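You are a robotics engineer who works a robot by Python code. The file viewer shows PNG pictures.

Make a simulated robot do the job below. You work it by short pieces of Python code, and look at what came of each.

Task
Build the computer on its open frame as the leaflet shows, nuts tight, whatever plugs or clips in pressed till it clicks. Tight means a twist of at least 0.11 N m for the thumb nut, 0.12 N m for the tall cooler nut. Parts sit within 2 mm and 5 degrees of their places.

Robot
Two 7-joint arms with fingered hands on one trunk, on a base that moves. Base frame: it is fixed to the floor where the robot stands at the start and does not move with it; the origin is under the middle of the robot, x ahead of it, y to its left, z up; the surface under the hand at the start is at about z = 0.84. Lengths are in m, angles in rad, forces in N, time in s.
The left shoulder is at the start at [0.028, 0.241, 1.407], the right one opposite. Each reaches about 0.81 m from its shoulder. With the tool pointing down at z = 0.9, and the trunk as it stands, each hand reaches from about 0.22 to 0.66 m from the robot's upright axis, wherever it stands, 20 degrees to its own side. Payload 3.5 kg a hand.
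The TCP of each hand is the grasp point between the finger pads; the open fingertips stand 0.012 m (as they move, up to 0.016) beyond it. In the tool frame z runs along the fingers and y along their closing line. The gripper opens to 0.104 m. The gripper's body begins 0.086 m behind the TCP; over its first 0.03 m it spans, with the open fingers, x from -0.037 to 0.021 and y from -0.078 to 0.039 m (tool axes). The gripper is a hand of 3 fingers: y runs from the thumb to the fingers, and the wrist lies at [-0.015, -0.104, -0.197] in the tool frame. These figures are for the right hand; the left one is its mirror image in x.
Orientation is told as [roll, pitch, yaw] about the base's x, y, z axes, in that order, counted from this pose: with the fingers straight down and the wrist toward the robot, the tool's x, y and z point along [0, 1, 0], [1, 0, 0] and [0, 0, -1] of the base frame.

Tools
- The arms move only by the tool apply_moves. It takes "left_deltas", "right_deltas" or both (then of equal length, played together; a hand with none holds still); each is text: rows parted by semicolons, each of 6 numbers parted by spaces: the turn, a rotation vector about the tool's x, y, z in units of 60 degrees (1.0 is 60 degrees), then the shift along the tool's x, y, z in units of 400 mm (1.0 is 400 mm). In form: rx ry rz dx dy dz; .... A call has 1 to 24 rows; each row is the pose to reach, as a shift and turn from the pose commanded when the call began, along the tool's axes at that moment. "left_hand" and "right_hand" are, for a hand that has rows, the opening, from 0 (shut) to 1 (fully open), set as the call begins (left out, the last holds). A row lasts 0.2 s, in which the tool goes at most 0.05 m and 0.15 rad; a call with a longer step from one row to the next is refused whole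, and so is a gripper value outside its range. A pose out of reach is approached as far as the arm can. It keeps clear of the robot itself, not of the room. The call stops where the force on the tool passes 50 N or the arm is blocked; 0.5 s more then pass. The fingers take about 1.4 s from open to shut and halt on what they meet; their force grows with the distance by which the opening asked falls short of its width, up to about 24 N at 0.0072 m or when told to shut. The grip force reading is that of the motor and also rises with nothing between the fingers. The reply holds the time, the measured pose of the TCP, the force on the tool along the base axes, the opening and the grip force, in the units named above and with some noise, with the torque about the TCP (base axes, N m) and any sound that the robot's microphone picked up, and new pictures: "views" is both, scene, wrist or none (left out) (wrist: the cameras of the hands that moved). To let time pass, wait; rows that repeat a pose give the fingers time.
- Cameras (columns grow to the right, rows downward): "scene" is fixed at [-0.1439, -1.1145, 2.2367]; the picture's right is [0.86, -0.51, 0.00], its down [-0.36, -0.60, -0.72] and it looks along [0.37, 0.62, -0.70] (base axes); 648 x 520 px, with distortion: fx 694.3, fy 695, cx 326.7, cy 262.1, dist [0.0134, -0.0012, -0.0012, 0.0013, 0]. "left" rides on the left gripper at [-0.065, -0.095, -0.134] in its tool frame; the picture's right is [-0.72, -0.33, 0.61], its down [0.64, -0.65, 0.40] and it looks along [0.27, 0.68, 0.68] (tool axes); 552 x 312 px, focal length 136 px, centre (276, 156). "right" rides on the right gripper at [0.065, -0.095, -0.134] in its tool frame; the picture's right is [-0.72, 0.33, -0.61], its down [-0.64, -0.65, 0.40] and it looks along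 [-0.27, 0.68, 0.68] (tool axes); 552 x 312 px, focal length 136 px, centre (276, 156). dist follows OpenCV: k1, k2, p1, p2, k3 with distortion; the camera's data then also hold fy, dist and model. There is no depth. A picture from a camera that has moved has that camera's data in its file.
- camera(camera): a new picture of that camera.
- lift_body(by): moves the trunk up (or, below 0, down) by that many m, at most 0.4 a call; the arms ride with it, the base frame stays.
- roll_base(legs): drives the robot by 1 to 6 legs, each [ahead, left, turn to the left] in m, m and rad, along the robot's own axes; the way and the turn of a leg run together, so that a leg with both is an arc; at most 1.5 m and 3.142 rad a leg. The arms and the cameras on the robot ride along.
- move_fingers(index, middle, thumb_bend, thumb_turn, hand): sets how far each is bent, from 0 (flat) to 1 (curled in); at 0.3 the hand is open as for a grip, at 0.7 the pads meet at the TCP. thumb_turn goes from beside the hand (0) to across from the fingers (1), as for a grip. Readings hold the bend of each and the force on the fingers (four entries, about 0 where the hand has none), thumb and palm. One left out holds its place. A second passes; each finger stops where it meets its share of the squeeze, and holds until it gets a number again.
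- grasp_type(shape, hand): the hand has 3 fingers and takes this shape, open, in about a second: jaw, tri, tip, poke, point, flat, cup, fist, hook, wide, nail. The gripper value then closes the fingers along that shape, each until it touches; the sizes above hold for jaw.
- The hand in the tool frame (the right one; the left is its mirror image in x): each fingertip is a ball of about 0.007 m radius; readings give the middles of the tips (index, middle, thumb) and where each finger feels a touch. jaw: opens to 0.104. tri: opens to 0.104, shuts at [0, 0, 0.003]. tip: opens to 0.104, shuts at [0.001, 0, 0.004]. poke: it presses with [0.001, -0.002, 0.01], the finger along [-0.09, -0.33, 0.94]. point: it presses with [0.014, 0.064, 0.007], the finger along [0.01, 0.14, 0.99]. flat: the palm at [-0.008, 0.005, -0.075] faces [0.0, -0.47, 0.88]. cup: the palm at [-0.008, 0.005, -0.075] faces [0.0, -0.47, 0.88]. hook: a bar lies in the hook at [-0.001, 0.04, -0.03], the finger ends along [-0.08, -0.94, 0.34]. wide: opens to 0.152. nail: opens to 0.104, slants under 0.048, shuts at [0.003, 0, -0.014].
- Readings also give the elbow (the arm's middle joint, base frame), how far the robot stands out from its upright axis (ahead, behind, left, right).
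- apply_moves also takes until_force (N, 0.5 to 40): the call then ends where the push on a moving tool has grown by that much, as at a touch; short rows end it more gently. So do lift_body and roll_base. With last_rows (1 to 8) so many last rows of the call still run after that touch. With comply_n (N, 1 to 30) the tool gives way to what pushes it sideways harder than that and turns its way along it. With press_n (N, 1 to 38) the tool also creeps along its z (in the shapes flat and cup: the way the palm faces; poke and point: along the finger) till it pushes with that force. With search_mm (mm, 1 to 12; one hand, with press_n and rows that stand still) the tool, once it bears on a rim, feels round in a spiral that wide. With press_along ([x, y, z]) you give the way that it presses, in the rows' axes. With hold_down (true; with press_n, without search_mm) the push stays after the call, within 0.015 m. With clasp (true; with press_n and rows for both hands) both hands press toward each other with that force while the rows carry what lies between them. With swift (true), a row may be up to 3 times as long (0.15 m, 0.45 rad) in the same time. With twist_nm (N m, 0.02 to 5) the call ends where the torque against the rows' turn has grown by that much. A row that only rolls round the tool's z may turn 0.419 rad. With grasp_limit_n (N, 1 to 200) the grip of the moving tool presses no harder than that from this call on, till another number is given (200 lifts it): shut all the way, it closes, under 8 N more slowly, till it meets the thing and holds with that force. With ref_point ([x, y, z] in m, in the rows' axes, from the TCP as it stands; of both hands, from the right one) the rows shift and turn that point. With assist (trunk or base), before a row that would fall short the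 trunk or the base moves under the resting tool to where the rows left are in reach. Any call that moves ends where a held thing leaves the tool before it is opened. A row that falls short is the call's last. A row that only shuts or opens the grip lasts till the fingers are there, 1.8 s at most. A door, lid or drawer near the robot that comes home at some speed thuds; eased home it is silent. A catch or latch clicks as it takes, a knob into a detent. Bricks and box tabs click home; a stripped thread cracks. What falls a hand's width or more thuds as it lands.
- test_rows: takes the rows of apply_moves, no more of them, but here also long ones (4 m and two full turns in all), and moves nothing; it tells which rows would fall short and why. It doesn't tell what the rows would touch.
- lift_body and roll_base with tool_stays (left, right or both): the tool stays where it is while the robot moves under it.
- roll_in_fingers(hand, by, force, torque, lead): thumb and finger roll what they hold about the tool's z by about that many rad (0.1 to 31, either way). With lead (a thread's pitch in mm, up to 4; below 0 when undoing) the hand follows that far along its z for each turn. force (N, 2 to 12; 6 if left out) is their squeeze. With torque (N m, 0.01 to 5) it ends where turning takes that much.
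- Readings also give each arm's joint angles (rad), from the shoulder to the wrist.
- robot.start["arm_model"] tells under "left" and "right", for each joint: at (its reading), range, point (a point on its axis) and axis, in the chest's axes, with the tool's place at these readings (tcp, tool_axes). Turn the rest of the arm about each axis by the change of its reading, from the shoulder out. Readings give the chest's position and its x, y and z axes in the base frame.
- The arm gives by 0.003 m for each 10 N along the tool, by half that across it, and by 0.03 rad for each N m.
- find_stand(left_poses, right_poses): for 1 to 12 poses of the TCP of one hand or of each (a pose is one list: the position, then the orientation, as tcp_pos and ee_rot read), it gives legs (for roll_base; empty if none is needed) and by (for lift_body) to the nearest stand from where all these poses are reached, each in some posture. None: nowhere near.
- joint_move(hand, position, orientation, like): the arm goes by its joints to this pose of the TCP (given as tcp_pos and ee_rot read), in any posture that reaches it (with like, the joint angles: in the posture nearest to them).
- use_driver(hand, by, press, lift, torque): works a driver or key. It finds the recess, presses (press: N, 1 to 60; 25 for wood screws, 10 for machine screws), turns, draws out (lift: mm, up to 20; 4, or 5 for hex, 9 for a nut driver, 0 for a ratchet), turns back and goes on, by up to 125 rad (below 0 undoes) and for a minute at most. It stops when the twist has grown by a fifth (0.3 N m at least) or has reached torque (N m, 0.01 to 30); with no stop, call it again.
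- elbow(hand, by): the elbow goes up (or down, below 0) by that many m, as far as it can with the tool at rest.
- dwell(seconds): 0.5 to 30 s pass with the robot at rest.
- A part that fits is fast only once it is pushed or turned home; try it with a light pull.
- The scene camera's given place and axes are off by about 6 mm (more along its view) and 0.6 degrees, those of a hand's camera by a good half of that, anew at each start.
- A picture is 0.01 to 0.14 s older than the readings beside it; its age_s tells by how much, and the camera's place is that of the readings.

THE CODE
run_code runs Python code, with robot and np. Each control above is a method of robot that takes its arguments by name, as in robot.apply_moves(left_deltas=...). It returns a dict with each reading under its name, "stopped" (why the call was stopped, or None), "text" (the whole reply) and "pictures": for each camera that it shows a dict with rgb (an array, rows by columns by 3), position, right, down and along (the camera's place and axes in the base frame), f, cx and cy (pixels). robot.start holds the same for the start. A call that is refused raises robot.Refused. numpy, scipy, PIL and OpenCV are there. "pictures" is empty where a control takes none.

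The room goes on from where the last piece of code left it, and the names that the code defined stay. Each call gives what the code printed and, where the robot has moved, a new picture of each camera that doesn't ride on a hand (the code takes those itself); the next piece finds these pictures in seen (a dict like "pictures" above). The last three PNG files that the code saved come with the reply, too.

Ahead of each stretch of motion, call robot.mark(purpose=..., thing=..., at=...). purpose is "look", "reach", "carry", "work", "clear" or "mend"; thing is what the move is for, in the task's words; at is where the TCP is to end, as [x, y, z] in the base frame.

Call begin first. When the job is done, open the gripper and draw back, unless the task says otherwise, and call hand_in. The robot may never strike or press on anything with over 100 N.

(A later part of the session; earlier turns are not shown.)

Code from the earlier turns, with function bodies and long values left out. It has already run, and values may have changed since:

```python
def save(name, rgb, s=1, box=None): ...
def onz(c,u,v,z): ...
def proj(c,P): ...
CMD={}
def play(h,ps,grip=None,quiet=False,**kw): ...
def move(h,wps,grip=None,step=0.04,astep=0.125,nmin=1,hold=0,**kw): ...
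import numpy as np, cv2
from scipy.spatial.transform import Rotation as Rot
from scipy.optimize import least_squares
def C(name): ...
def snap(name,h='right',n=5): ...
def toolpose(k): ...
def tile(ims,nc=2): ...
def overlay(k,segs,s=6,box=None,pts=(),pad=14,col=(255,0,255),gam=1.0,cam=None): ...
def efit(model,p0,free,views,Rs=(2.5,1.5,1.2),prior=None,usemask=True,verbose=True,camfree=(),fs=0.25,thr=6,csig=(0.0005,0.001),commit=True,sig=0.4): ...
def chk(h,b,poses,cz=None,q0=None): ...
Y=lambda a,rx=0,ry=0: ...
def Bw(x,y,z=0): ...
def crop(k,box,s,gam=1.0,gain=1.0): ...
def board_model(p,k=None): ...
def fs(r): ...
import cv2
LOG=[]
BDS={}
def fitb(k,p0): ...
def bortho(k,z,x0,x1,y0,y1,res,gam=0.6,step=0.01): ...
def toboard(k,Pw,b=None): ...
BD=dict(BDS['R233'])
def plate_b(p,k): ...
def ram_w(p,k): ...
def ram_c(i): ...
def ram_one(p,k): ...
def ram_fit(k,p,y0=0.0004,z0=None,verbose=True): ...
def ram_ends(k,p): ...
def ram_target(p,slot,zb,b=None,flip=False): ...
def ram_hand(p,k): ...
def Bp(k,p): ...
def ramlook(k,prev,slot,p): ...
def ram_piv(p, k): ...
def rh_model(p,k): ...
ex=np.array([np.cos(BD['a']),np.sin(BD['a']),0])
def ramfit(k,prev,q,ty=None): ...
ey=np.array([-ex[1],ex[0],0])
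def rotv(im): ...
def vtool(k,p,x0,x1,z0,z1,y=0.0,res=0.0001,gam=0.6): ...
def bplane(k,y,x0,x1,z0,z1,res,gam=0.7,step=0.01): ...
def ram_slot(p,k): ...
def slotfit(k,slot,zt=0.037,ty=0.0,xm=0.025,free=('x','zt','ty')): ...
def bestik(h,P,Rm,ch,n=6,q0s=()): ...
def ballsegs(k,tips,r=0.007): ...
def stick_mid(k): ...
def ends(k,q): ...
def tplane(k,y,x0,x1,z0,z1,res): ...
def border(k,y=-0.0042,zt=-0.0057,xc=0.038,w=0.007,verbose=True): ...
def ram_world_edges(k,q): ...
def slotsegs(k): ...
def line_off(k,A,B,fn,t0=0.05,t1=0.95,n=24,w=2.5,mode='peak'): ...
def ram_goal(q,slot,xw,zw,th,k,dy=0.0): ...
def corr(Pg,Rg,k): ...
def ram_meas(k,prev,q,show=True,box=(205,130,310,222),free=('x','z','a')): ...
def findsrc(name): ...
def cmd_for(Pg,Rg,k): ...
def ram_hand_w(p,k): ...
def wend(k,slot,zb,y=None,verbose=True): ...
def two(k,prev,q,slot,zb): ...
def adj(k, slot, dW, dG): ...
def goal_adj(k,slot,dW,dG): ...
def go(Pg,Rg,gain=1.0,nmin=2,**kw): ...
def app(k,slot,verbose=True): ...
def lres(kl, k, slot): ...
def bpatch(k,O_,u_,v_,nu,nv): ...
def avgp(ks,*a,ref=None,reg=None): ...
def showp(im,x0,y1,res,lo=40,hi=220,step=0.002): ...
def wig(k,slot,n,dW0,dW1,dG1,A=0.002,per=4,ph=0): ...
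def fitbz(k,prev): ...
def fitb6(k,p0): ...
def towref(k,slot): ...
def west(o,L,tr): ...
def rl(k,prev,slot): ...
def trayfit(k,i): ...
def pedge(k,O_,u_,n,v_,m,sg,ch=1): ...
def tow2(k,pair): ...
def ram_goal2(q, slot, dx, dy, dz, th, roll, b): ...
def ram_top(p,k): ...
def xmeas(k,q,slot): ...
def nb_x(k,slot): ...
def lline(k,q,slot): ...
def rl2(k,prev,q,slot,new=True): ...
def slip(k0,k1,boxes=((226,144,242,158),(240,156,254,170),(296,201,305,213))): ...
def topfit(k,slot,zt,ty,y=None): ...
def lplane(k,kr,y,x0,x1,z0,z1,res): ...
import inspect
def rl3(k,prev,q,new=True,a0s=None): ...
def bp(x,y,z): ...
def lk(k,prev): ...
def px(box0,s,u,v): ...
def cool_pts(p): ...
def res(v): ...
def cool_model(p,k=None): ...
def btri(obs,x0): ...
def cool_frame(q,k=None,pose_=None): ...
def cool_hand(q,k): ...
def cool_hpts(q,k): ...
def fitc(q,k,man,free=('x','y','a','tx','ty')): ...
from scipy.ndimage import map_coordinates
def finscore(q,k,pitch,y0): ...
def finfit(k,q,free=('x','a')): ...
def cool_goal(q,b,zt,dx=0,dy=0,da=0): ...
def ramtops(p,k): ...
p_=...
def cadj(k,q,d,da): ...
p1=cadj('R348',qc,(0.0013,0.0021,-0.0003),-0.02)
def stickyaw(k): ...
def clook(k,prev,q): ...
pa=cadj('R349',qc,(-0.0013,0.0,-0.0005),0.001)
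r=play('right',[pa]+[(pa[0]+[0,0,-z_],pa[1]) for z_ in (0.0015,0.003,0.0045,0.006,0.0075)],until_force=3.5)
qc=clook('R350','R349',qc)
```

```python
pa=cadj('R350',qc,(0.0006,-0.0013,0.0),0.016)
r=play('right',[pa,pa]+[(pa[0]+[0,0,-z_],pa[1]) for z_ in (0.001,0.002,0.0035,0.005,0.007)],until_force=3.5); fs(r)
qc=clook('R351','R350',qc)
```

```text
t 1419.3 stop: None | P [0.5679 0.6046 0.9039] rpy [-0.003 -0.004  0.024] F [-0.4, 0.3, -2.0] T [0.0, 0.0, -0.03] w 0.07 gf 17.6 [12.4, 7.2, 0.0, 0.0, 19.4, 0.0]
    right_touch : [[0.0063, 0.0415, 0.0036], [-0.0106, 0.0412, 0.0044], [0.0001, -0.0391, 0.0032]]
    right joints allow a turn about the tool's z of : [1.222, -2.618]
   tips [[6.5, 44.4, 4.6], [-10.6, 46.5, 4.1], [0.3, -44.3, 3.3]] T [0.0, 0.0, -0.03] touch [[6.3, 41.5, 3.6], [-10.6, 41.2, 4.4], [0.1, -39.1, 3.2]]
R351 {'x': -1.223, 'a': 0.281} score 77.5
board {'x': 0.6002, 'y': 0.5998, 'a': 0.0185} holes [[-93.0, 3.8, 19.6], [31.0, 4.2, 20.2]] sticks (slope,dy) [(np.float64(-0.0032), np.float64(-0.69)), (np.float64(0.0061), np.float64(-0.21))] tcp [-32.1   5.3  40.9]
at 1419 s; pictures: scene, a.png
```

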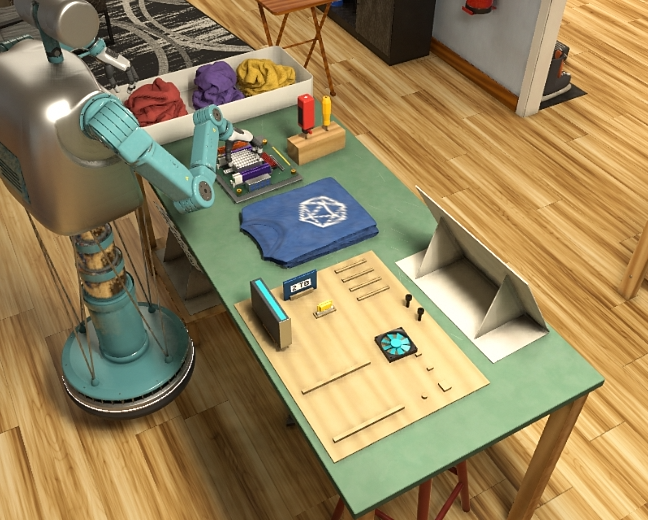

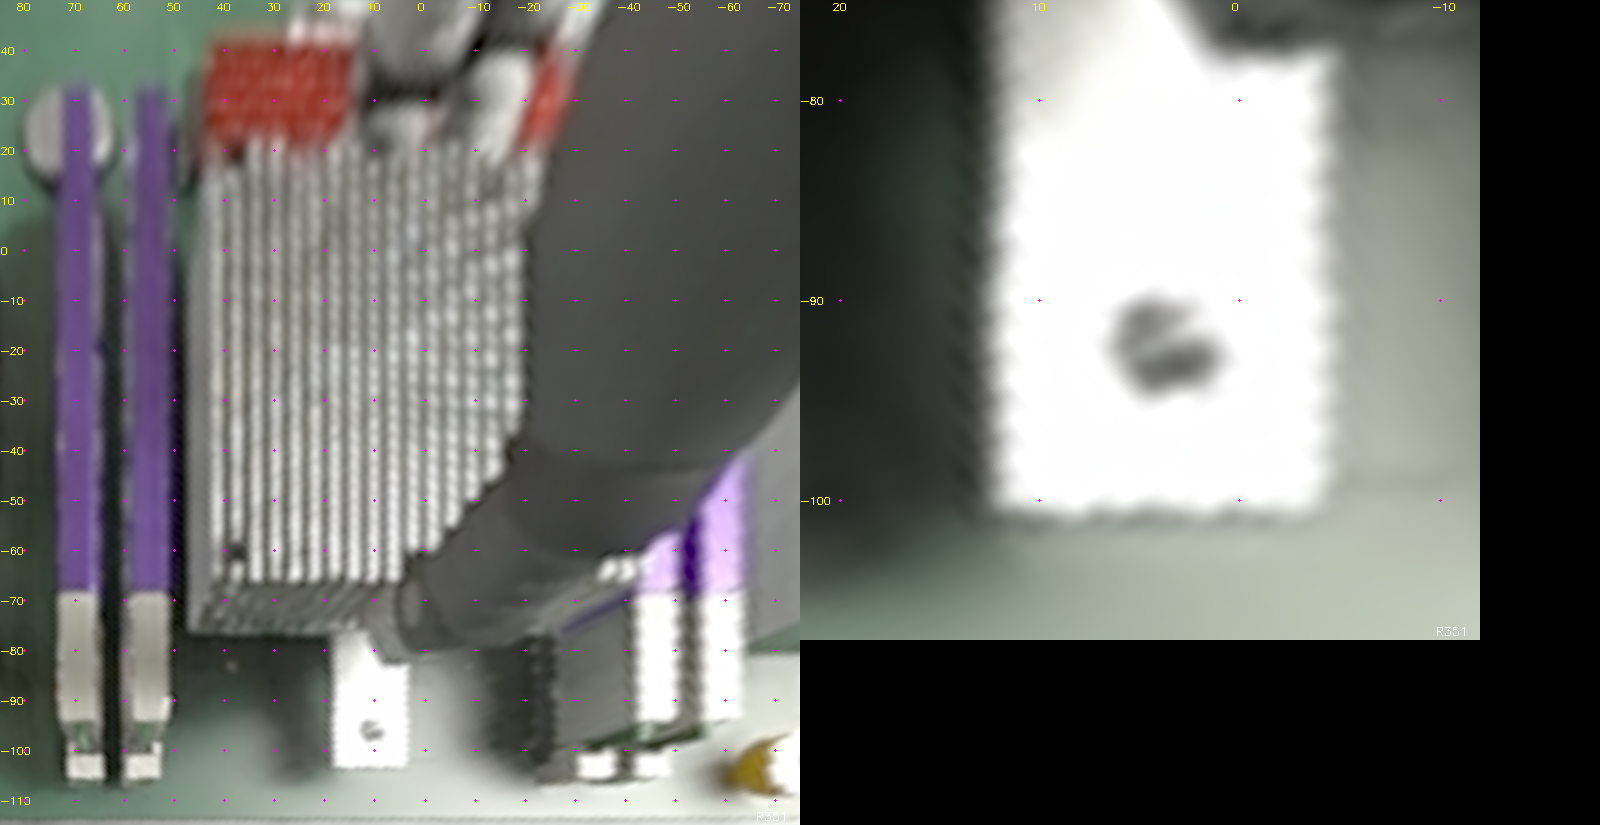

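```python
Pc,Rc=CMD['right']
r=play('right',[(Pc+[0,0,-z_],Rc) for z_ in (0.0015,0.003,0.0045,0.006,0.008,0.010)],until_force=6); fs(r)
qc=clook('R352','R351',qc)
```

```text
t 1421.0 stop: stopped in row 6 (right hand): the force on the tool changed by as much as was asked; the commanded pose now lies on the row's line, as far along as the tool got | P [0.5693 0.6038 0.9002] rpy [-0.003 -0.007  0.024] F [0.0, 1.2, -1.5] T [0.02, -0.03, 0.02] w 0.0699 gf 18.4 [12.6, 7.0, 0.1, 0.1, 19.8, 0.0]
    right_touch : [[0.0054, 0.0414, 0.0038], [-0.0112, 0.0412, 0.004], [0.0, -0.0386, 0.0023]]
    right joints allow a turn about the tool's z of : [1.222, -2.618]
    stopped in row 6 (right hand) : the force on the tool changed by as much as was asked; the commanded pose now lies on the row's line, as far along as the tool got
   tips [[6.5, 44.4, 4.6], [-10.6, 46.5, 4.1], [0.3, -44.3, 3.3]] T [0.02, -0.03, 0.02] touch [[5.4, 41.4, 3.8], [-11.2, 41.2, 4.0], [0.0, -38.6, 2.3]]
R352 {'x': -1.286, 'a': 0.17} score 74.7
board {'x': 0.6004, 'y': 0.5997, 'a': 0.0185} holes [[-92.0, 3.7, 16.0], [32.0, 4.3, 16.7]] sticks (slope,dy) [(np.float64(-0.001), np.float64(-0.71)), (np.float64(0.0031), np.float64(0.06))] tcp [-31.1   5.3  37.3]
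at 1421 s; pictures: scene, a.png
```

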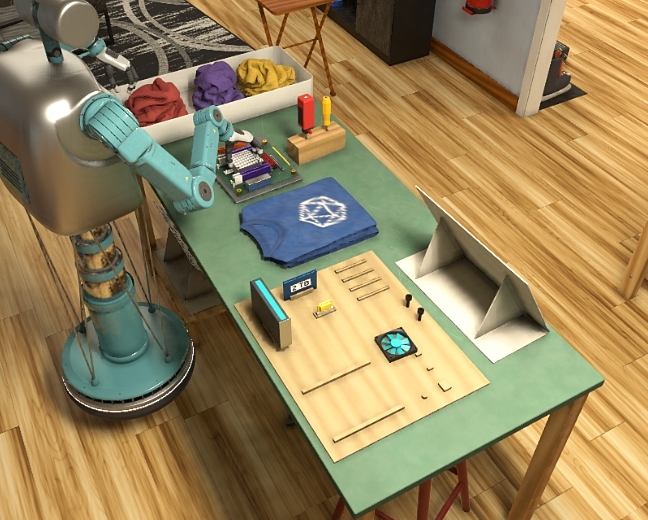

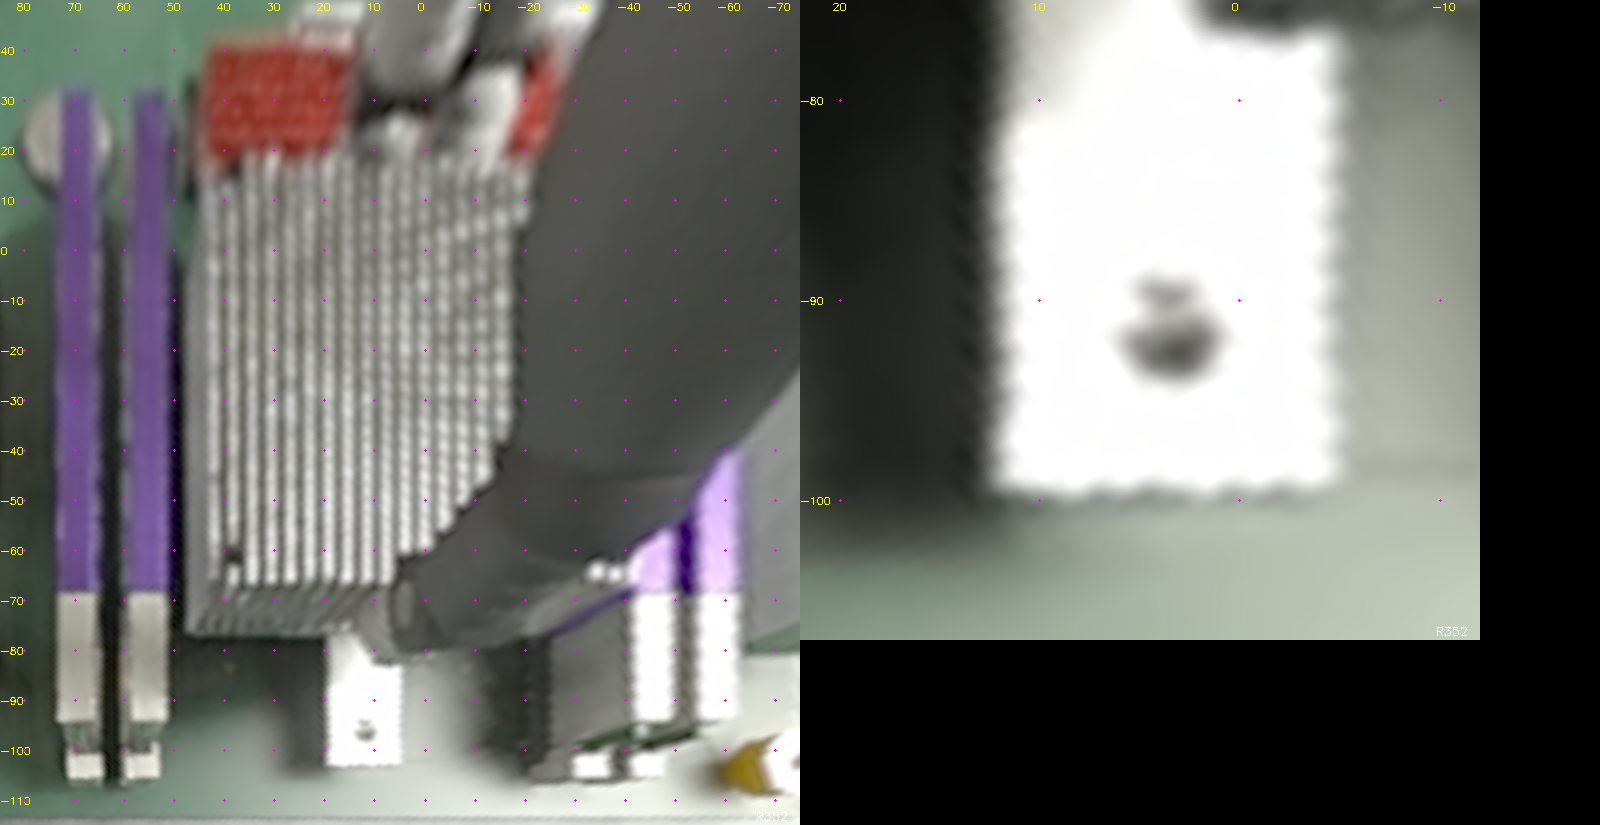

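```python
ims=[]
for k in ['R189','R229','R249','R299','R317','R318','R320','R344','R345']:
    for (x_,y_) in ((0.69,-0.146),(0.692,-0.200)):
        u=proj(C(k),np.array([[x_,y_,0.87]]))[0]
        if 20<u[0]<532 and 18<u[1]<300:
            b_=(int(u[0])-20,int(u[1])-20,int(u[0])+20,min(312,int(u[1])+20)); ims.append(overlay(k,{},s=10,box=b_,pts=[np.array([x_,y_,0.846]),np.array([x_,y_,0.89])],gam=0.6)); print(k,x_,y_,np.round(C(k)['position'],3))
save('a.png',tile(ims,4))
for n in ['wrench','turn','moreT','nutlook','hold_sq','wrench_on','Ft','st']:
    print(findsrc(n)[-1][1]); print('----')
```

```text
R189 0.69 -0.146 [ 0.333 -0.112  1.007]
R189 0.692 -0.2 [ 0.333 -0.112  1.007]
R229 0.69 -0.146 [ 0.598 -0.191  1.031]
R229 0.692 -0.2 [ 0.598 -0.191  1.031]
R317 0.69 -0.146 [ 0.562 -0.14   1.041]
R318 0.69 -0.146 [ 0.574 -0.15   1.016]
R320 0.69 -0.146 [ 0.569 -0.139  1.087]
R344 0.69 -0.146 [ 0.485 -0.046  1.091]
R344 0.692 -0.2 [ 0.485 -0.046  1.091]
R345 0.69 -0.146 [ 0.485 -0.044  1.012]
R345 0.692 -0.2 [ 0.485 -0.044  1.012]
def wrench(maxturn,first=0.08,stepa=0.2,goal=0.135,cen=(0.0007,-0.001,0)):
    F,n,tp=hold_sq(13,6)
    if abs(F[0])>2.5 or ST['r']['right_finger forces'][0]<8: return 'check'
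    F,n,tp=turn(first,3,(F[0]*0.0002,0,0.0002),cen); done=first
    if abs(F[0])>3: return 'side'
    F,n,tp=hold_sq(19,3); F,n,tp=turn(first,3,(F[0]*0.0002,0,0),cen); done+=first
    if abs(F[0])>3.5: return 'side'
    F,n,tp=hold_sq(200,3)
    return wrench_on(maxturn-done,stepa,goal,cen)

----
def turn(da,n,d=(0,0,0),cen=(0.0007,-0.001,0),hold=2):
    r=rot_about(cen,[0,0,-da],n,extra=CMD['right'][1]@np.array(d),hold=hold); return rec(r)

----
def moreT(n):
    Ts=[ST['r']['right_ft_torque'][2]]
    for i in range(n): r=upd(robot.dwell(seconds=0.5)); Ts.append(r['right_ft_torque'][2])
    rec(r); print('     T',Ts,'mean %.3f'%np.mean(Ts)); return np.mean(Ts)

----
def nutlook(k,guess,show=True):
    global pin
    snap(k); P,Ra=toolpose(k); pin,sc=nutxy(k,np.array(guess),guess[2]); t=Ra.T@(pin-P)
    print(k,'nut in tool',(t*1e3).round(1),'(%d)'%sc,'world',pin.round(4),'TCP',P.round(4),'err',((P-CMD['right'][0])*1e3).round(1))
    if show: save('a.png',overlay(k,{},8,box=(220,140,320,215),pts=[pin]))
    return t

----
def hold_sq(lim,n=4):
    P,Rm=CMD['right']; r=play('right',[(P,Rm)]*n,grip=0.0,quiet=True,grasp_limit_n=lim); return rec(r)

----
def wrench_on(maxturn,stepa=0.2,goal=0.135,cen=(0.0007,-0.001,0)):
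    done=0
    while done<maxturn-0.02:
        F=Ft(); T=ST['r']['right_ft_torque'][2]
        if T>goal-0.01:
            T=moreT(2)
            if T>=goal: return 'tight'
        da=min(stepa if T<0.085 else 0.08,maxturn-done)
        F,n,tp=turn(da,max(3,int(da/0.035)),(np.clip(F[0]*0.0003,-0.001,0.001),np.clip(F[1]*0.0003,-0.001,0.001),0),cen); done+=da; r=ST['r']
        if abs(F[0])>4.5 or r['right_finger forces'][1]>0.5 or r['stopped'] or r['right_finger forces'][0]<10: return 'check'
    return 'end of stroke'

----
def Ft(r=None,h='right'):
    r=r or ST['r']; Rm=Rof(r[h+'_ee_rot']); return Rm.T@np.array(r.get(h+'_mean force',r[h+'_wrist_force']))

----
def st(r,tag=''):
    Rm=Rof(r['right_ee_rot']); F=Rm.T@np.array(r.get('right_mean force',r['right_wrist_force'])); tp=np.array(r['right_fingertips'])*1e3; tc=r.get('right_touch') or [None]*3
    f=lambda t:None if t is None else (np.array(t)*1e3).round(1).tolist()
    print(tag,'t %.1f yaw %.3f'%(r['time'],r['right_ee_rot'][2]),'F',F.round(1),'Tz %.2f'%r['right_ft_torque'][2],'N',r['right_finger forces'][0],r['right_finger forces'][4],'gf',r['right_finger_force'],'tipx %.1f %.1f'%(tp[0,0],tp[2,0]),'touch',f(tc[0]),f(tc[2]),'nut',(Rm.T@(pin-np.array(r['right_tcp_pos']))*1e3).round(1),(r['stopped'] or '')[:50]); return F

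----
at 1421 s; pictures: a.png
```

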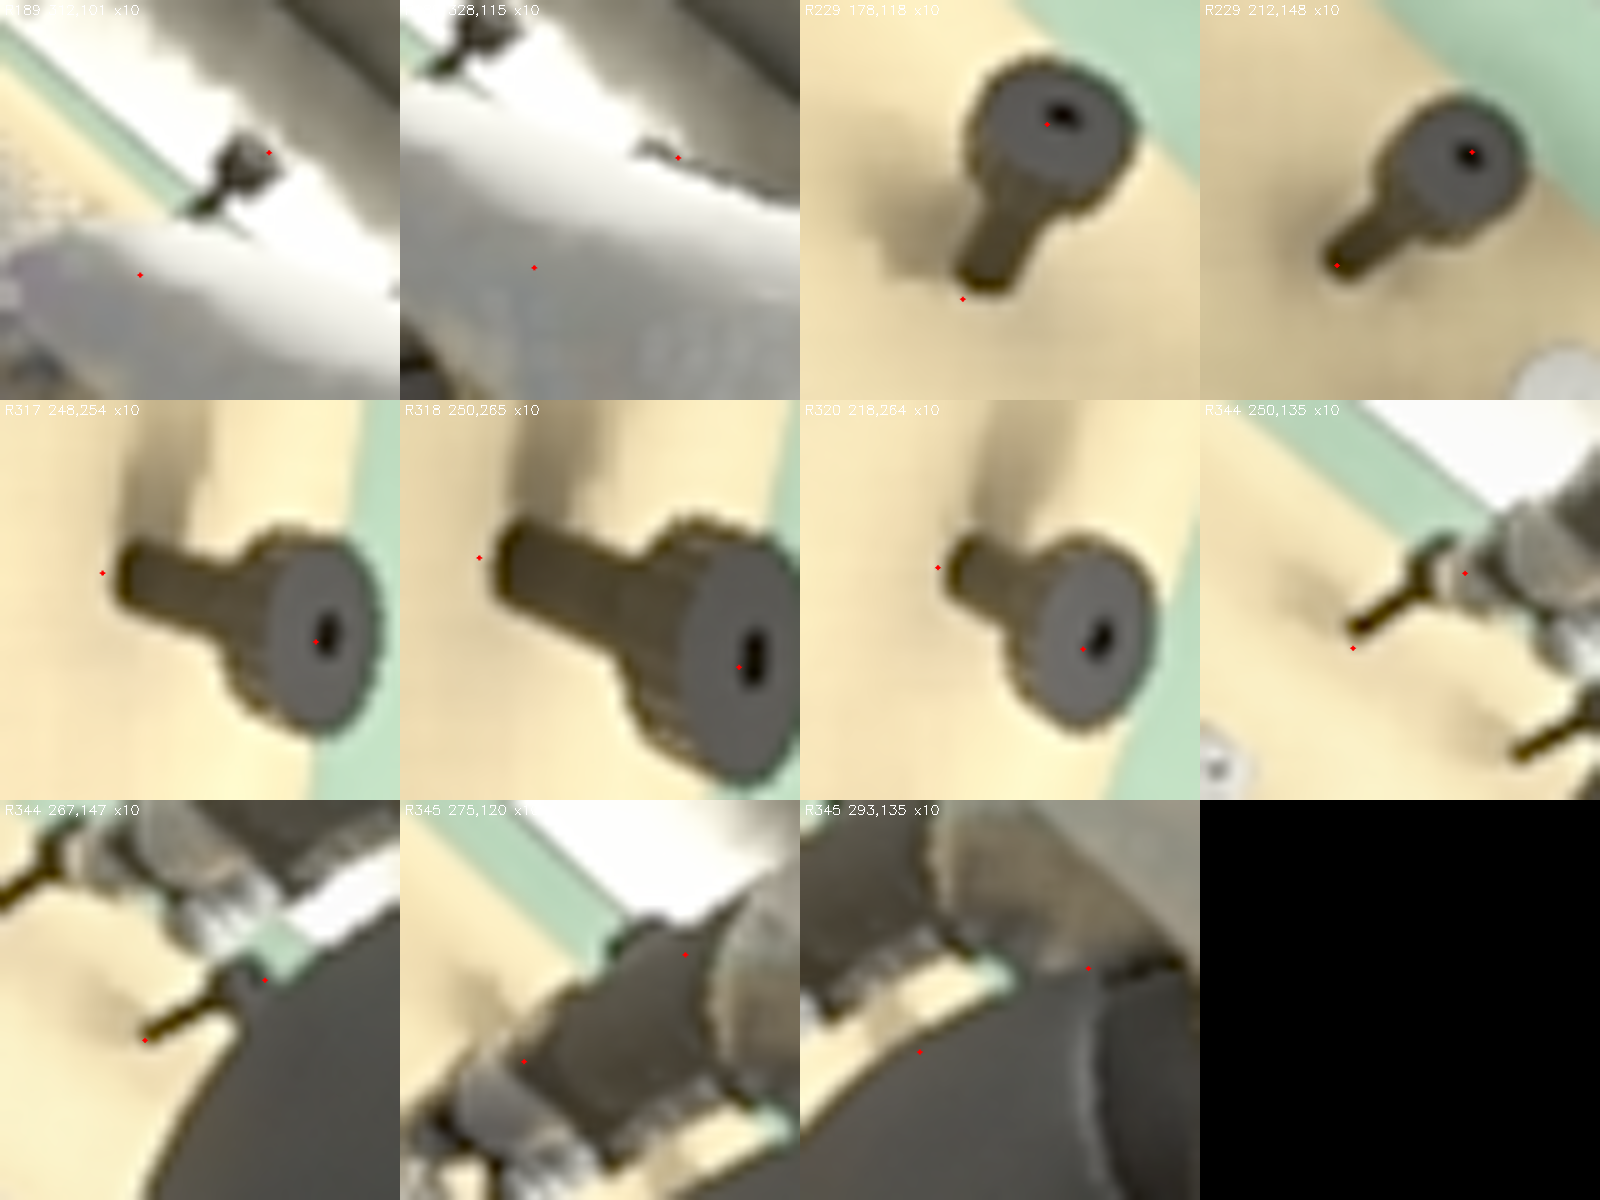

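```python
def cyl_poly(c,O_,ax,r,z0,z1,n=24):
    e1=np.cross(ax,[1,0,0]); e1/=np.linalg.norm(e1); e2=np.cross(ax,e1); th=np.arange(n)*2*np.pi/n; ring_=r*(np.outer(np.cos(th),e1)+np.outer(np.sin(th),e2))
    u=proj(c,np.vstack([O_+ax*z0+ring_,O_+ax*z1+ring_])); return cv2.convexHull(u.astype(np.float32))[:,0]
def rend(polys,box,ss=8,blur=0.6):
    m=np.zeros(((box[3]-box[1])*ss,(box[2]-box[0])*ss),np.uint8)
    for p_ in polys: cv2.fillConvexPoly(m,np.round(((p_-np.array(box[:2])+0.5)*ss-0.5)*16).astype(np.int32),255,cv2.LINE_AA,4)
    m=cv2.resize(m.astype(np.float32)/255,(box[2]-box[0],box[3]-box[1]),interpolation=cv2.INTER_AREA); return cv2.GaussianBlur(m,(0,0),blur)
def darkmask(k,box,lo=80,hi=150):
    im=np.asarray(C(k)['rgb'],np.float32)[box[1]:box[3],box[0]:box[2],1]; return np.clip((hi-im)/(hi-lo),0,1)
ez_=np.array([0,0,1.])
def nutres(v,views):
    out=[]
    for k,j in views:
        O_=np.array([v[2*j],v[2*j+1],0]); u=proj(C(k),np.array([[(0.6915,0.692)[j],(-0.145,-0.2)[j],0.872]]))[0]; b_=(int(u[0])-19,int(u[1])-17,int(u[0])+22,min(312,int(u[1])+20))
        m=rend([cyl_poly(C(k),O_,ez_,v[4],v[8],v[6]),cyl_poly(C(k),O_,ez_,v[5],v[6],v[7])],b_); out.append((m-darkmask(k,b_,45,150)).ravel())
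    return np.concatenate(out)
vw=[('R229',0),('R229',1),('R317',0),('R318',0),('R320',0)]
s=least_squares(lambda v:nutres(v*1e-3,vw),np.array([692,-145,692,-200,3.5,8,878,890,846.]),diff_step=None,jac=lambda v:np.stack([(nutres((v+0.15*e)*1e-3,vw)-nutres((v-0.15*e)*1e-3,vw))/0.3 for e in np.eye(9)],1),loss='soft_l1',f_scale=0.2,max_nfev=30)
print(s.x.round(2)); NV=s.x*1e-3
ims=[]
for k,j in vw+[('R189',0),('R344',0),('R344',1)]:
    O_=np.array([NV[2*j],NV[2*j+1],0]); segs={}
    for i_,pl in enumerate([cyl_poly(C(k),O_,ez_,NV[4],NV[8],NV[6]),cyl_poly(C(k),O_,ez_,NV[5],NV[6],NV[7])]):
        W_=[onz(C(k),*u,0.86) for u in pl]
        for i2 in range(len(W_)): segs[(i_,i2)]=(W_[i2-1],W_[i2])
    ims.append(overlay(k,segs,s=390,pad=6,gam=0.6))
save('a.png',tile(ims,4))
```

```text
[ 694.05 -144.88  693.06 -200.49    4.04    8.2   877.65  886.8   847.57]
at 1421 s; pictures: a.png
```

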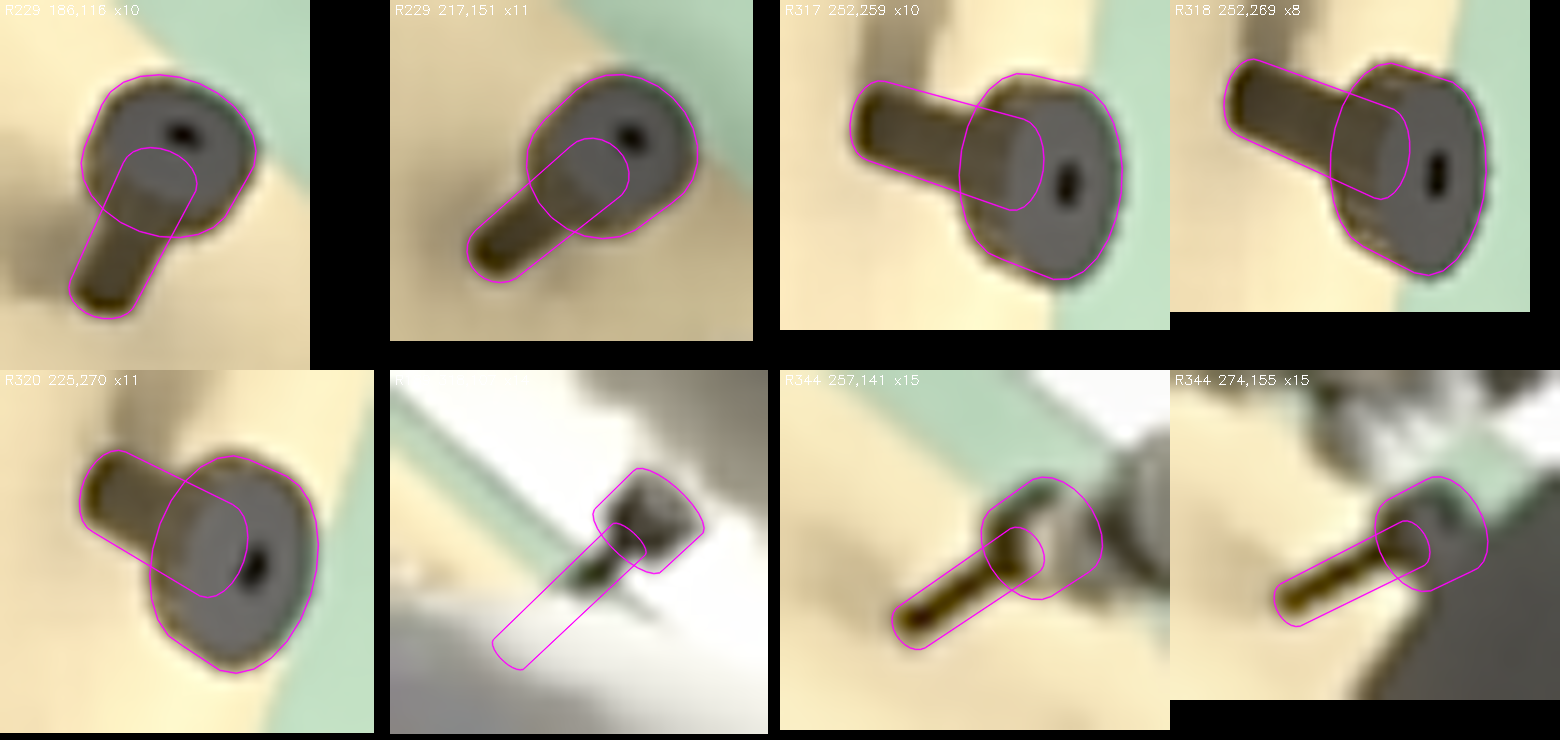

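```python
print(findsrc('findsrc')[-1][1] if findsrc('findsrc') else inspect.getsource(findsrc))
import linecache
keys=sorted([k for k in linecache.cache if k.startswith('code')],key=lambda s:int(s[4:]) if s[4:].isdigit() else 0)
hits=[k for k in keys if any(('roll_in_fingers' in l or 'wrench(' in l) for l in linecache.cache[k][2])]
print(hits)
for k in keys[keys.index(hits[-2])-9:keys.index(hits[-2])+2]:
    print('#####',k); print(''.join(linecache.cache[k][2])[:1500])
```

```text
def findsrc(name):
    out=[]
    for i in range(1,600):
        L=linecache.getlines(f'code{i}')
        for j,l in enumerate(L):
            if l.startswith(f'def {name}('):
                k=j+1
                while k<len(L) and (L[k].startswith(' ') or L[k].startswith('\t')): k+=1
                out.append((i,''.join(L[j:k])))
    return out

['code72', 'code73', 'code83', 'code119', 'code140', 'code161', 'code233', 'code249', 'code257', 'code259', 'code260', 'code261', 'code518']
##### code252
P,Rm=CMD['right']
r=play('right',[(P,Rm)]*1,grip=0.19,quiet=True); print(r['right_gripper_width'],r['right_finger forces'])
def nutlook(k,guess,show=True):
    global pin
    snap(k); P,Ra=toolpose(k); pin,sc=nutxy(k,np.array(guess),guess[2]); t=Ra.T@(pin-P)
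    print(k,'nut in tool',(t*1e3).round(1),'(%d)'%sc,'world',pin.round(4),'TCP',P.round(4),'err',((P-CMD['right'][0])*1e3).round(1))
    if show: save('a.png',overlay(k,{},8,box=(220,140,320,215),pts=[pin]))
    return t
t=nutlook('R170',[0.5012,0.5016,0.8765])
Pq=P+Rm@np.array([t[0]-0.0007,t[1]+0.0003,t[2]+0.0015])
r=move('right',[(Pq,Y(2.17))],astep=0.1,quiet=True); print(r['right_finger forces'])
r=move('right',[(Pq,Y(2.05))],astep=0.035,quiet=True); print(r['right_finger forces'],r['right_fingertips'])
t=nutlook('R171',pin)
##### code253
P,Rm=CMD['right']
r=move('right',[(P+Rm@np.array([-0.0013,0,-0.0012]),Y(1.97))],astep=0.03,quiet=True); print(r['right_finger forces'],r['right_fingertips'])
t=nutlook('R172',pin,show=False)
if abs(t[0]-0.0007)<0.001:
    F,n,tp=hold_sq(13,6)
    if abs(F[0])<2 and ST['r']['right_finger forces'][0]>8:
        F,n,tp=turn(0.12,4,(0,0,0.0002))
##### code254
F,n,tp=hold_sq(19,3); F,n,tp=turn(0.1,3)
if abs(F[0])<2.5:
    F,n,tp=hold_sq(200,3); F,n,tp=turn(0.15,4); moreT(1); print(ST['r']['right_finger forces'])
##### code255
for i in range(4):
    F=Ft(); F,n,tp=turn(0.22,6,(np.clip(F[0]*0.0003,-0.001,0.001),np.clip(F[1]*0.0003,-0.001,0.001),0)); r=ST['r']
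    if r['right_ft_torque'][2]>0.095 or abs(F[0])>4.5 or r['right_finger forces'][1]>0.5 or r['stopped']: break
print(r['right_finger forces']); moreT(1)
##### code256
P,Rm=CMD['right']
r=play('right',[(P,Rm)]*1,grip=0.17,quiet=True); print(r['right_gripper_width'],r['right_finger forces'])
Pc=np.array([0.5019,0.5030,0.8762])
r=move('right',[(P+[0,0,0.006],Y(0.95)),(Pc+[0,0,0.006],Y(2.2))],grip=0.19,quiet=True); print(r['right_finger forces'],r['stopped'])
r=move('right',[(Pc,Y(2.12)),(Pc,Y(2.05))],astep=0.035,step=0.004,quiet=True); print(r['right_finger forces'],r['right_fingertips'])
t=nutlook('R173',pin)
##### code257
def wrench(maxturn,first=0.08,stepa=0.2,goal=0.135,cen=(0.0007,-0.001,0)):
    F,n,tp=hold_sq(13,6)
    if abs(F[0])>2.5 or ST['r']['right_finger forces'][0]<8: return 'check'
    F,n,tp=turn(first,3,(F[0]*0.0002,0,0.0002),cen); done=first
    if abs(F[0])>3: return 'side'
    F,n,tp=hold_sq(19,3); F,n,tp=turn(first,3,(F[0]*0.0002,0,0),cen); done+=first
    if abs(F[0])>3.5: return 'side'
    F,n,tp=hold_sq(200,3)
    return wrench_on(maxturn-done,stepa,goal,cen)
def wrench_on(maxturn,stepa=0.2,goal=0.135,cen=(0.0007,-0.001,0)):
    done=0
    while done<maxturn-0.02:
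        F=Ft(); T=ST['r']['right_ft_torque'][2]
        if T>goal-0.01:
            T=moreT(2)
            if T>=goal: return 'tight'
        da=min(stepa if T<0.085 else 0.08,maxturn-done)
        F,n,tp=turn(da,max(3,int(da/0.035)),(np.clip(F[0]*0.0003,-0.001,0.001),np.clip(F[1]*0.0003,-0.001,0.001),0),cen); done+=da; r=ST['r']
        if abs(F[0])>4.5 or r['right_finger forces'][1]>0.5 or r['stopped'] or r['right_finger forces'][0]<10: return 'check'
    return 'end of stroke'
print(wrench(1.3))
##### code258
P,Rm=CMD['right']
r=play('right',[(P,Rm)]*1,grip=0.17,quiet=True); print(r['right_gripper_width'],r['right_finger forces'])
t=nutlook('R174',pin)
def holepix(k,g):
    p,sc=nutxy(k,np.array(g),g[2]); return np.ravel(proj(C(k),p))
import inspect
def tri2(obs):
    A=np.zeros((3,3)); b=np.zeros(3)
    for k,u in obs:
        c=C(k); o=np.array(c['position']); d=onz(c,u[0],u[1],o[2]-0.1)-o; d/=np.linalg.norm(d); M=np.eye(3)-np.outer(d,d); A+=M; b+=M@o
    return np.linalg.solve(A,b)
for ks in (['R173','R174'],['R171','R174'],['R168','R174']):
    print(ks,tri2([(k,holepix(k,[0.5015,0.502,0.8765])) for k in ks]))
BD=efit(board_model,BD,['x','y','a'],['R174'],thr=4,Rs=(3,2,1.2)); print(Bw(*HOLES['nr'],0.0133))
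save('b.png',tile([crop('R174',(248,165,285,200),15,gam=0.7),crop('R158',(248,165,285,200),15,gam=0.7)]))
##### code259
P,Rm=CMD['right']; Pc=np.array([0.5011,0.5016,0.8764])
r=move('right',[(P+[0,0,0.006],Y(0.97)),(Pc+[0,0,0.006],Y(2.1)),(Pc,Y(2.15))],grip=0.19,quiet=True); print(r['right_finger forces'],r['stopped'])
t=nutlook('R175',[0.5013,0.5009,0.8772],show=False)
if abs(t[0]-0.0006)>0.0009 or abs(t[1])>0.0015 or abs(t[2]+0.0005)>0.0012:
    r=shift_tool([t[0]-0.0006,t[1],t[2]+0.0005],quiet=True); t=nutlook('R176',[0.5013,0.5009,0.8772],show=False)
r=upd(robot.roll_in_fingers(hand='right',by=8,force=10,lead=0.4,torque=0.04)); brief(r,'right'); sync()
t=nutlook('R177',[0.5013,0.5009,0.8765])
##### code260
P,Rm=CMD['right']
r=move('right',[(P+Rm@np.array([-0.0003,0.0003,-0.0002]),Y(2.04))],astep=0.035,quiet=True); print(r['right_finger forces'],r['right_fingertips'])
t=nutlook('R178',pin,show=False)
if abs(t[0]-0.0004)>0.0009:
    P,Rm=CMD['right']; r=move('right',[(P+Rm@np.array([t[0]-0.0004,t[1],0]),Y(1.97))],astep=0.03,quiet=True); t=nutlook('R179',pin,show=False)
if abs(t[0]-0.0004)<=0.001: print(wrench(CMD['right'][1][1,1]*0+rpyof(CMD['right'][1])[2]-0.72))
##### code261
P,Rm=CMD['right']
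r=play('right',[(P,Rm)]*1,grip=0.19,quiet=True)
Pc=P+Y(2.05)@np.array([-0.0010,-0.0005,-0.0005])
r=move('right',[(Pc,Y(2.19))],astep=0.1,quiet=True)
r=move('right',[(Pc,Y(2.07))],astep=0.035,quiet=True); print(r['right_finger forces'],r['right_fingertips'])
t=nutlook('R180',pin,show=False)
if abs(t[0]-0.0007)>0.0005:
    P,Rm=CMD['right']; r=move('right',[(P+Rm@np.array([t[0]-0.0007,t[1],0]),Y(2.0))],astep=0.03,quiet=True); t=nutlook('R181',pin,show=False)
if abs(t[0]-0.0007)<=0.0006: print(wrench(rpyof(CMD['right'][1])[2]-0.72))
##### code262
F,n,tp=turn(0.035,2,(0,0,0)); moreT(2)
at 1421 s; pictures: none, as the robot has not moved
```

```python
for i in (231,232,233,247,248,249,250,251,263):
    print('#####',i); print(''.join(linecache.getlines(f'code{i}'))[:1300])
print(findsrc('rec')[-1][1]); print(findsrc('rot_about')[-1][1]); print(findsrc('shift_tool')[-1][1]); print(findsrc('nutxy')[-1][1])
print(len(LOG)); 
for l in LOG[-30:]: print(l)
```

```text
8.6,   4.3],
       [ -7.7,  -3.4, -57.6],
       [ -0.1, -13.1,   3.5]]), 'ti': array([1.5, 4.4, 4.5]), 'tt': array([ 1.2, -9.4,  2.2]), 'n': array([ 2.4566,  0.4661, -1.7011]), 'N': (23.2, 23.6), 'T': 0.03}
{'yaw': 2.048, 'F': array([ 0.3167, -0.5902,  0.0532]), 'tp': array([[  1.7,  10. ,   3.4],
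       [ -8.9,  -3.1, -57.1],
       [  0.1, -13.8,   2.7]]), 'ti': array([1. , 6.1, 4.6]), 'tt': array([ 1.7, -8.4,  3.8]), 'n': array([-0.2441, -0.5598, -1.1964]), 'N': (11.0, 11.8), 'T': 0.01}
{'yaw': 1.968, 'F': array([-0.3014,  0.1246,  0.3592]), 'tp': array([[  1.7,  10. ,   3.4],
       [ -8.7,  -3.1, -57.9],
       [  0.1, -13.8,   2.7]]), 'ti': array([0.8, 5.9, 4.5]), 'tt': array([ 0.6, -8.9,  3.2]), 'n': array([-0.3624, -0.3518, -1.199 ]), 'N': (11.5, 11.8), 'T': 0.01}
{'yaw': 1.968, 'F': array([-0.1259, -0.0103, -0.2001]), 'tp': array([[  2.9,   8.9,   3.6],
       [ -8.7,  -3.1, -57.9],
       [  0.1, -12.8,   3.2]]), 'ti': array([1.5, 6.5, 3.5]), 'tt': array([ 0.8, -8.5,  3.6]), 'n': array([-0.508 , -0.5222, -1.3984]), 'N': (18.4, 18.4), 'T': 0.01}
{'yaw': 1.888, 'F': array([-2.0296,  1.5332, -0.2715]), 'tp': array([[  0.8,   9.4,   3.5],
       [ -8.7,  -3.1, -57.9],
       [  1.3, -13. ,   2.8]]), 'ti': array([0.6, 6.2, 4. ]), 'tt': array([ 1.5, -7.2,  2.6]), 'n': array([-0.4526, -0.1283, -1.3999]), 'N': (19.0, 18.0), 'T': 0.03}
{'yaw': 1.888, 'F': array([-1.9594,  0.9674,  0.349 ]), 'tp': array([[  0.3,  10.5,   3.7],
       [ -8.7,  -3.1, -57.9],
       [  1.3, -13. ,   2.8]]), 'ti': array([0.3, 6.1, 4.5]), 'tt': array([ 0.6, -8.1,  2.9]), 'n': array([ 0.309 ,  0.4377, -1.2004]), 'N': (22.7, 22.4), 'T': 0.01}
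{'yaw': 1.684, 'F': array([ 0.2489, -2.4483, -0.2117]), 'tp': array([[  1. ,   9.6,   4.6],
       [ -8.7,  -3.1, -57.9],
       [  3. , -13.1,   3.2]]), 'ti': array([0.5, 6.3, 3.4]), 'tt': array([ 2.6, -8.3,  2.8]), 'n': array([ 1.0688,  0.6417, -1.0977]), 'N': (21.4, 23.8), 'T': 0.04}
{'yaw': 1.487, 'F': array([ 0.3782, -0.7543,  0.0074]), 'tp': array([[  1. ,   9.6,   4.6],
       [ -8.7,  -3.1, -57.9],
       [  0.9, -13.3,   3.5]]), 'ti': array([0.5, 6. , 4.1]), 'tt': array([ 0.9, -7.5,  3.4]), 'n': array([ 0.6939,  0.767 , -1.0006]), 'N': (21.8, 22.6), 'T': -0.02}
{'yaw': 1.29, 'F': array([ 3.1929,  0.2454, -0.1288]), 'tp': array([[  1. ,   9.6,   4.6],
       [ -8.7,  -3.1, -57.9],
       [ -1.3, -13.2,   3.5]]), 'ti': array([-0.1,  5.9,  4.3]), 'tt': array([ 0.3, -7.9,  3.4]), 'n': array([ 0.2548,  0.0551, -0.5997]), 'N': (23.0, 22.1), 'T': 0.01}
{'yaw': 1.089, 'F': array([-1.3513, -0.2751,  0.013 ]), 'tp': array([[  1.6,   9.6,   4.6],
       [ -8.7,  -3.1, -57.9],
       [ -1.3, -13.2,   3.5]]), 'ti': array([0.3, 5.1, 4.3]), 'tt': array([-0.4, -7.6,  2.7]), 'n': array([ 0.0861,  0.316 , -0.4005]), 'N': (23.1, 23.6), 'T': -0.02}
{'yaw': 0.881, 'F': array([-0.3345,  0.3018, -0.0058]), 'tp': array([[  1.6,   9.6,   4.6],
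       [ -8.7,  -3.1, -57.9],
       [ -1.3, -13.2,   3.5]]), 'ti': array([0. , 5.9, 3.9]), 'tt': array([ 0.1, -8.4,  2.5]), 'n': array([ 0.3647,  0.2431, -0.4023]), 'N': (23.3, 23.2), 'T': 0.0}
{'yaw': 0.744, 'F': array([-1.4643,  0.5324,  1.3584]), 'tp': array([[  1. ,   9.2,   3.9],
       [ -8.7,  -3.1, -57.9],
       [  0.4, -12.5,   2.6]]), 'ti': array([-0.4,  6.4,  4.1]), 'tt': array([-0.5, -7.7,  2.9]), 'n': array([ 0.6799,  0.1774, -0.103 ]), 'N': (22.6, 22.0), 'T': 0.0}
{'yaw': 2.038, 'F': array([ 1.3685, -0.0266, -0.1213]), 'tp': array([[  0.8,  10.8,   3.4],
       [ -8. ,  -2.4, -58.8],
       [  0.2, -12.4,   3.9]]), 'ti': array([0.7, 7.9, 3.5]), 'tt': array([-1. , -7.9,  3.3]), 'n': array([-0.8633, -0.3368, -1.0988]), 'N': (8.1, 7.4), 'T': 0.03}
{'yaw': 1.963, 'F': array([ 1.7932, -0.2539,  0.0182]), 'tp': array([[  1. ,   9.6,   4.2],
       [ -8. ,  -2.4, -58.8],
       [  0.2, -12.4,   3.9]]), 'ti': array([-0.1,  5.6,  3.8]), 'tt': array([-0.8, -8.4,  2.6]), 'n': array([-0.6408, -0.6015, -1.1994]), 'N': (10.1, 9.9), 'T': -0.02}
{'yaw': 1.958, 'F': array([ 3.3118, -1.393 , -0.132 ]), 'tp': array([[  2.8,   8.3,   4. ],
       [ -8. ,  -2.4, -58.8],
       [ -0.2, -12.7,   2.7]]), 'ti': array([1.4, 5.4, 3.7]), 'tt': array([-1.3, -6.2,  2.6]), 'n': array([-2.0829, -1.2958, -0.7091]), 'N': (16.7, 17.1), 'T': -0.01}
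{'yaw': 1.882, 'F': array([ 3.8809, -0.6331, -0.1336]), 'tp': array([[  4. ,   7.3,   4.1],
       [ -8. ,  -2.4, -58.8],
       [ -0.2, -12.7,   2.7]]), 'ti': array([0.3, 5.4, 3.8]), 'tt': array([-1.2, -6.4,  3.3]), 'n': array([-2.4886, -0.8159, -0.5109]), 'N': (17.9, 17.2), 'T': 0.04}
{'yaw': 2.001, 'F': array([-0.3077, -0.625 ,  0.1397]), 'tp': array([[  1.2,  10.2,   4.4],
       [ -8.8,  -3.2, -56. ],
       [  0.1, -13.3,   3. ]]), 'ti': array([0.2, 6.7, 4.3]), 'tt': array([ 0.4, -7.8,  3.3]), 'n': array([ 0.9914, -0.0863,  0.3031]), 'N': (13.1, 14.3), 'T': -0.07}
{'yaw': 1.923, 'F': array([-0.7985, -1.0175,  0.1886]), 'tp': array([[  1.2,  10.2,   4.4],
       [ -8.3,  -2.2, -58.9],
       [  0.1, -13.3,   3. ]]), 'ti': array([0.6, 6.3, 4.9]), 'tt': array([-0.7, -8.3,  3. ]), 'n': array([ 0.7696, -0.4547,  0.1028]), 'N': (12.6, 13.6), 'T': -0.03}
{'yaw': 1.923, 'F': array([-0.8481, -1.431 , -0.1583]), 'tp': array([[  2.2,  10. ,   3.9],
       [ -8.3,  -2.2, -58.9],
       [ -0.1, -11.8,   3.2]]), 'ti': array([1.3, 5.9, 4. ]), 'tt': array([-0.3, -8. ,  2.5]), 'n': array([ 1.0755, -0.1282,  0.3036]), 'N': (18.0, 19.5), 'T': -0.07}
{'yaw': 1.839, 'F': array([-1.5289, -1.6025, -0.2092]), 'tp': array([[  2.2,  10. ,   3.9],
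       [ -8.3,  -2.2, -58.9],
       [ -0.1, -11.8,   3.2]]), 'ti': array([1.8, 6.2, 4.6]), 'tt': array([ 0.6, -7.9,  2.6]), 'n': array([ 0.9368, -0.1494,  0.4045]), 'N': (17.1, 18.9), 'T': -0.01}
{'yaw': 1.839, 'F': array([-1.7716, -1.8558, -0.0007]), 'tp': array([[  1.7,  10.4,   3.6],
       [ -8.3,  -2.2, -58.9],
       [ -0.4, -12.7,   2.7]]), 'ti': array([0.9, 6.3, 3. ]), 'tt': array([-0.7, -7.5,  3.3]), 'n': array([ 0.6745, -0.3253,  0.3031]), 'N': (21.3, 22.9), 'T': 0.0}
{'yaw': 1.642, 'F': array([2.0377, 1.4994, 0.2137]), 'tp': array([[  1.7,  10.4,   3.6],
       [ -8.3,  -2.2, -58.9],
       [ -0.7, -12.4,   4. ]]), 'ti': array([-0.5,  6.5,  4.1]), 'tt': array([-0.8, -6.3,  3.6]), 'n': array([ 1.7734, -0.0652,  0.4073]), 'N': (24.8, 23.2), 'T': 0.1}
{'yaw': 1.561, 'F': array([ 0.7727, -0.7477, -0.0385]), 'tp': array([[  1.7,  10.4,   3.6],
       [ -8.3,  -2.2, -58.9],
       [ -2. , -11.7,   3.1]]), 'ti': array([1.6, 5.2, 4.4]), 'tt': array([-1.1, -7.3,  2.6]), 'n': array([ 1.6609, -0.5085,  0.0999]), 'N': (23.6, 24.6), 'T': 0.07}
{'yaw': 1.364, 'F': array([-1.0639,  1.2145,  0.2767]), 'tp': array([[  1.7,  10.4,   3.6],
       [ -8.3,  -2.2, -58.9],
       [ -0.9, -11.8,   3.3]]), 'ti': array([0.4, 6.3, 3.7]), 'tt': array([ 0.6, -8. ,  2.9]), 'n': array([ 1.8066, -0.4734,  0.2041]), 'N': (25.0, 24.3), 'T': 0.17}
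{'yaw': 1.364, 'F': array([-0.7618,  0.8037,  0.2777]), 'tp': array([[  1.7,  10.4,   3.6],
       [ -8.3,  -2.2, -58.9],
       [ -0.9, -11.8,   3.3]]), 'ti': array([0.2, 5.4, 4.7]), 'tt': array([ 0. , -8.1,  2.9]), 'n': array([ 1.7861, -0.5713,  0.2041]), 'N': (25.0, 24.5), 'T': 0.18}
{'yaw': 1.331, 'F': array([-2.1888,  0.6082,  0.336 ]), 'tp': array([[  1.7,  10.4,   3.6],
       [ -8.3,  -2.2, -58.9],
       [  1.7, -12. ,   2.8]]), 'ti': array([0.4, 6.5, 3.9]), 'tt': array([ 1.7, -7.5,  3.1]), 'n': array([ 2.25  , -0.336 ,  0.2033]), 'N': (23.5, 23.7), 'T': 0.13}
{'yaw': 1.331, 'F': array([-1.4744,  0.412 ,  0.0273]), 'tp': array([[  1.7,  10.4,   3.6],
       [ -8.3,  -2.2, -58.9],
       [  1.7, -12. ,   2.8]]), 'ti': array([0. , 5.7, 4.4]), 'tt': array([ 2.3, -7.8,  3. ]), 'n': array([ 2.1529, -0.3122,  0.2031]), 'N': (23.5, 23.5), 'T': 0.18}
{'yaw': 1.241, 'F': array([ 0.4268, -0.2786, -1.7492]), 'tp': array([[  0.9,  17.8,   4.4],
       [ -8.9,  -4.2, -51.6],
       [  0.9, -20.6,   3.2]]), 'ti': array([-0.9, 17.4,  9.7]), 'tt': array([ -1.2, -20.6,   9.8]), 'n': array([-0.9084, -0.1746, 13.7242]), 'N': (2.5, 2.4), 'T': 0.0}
at 1421 s; pictures: none, as the robot has not moved
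```

```python
def findsrc(name):
    out=[]
    for i in range(1,1200):
        L=linecache.getlines(f'code{i}')
        for j,l in enumerate(L):
            if l.startswith(f'def {name}('):
                k=j+1
                while k<len(L) and (L[k].startswith(' ') or L[k].startswith('\t')): k+=1
                out.append((i,''.join(L[j:k])))
    return out
bN=np.array([0.07,0.08,0.1]); PA=np.array([NV[0],NV[1],0.885]); RA=Y(1.5)
chk('right',bN,[(PA+[0,0,0.06],RA),(PA,RA)])
robot.mark(purpose="clear",thing="cooler",at=list(np.round(Bw(-0.03,0.004,0.08),3)))
Pc,Rc=CMD['right']
r=play('right',[(Pc,Rc)]*2,grip=0.87); 
r=move('right',[(Pc+[0,0,0.012],Rc),(Pc+[0,0,0.04],Rc)],step=0.015,quiet=True)
snap('R353'); fitb('R353',BDS['R342'])
save('a.png',crop('R353',(160,110,330,290),6,gam=0.8))
```

```text
[ 0.694 -0.145  0.945] err 0.0143 [ 1.25  0.26 -0.11  0.2   0.83 -1.45 -1.72] marg 0.16 elb [ 0.41 -0.2   1.21]
   [ 0.694 -0.145  0.885] err 0.0259 [ 1.14  0.25 -0.04  0.2   0.8  -1.33 -1.79] marg 0.16 elb [ 0.4  -0.2   1.18]
t 1422.4 stop: None | P [0.5693 0.6038 0.9001] rpy [-0.003 -0.006  0.026] F [0.5, -0.2, -0.4] T [-0.01, -0.04, 0.0] w 0.0896 gf 0.1 [0.0, 0.1, 0.1, 0.0, 0.0, 0.0]
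    left_mean force : [0.14, 0.07, -0.14]
    right_mean force : [-0.13, 0.05, -0.03]
    right joints allow a turn about the tool's z of : [1.222, -2.618]
at 1423 s; pictures: scene, a.png
```

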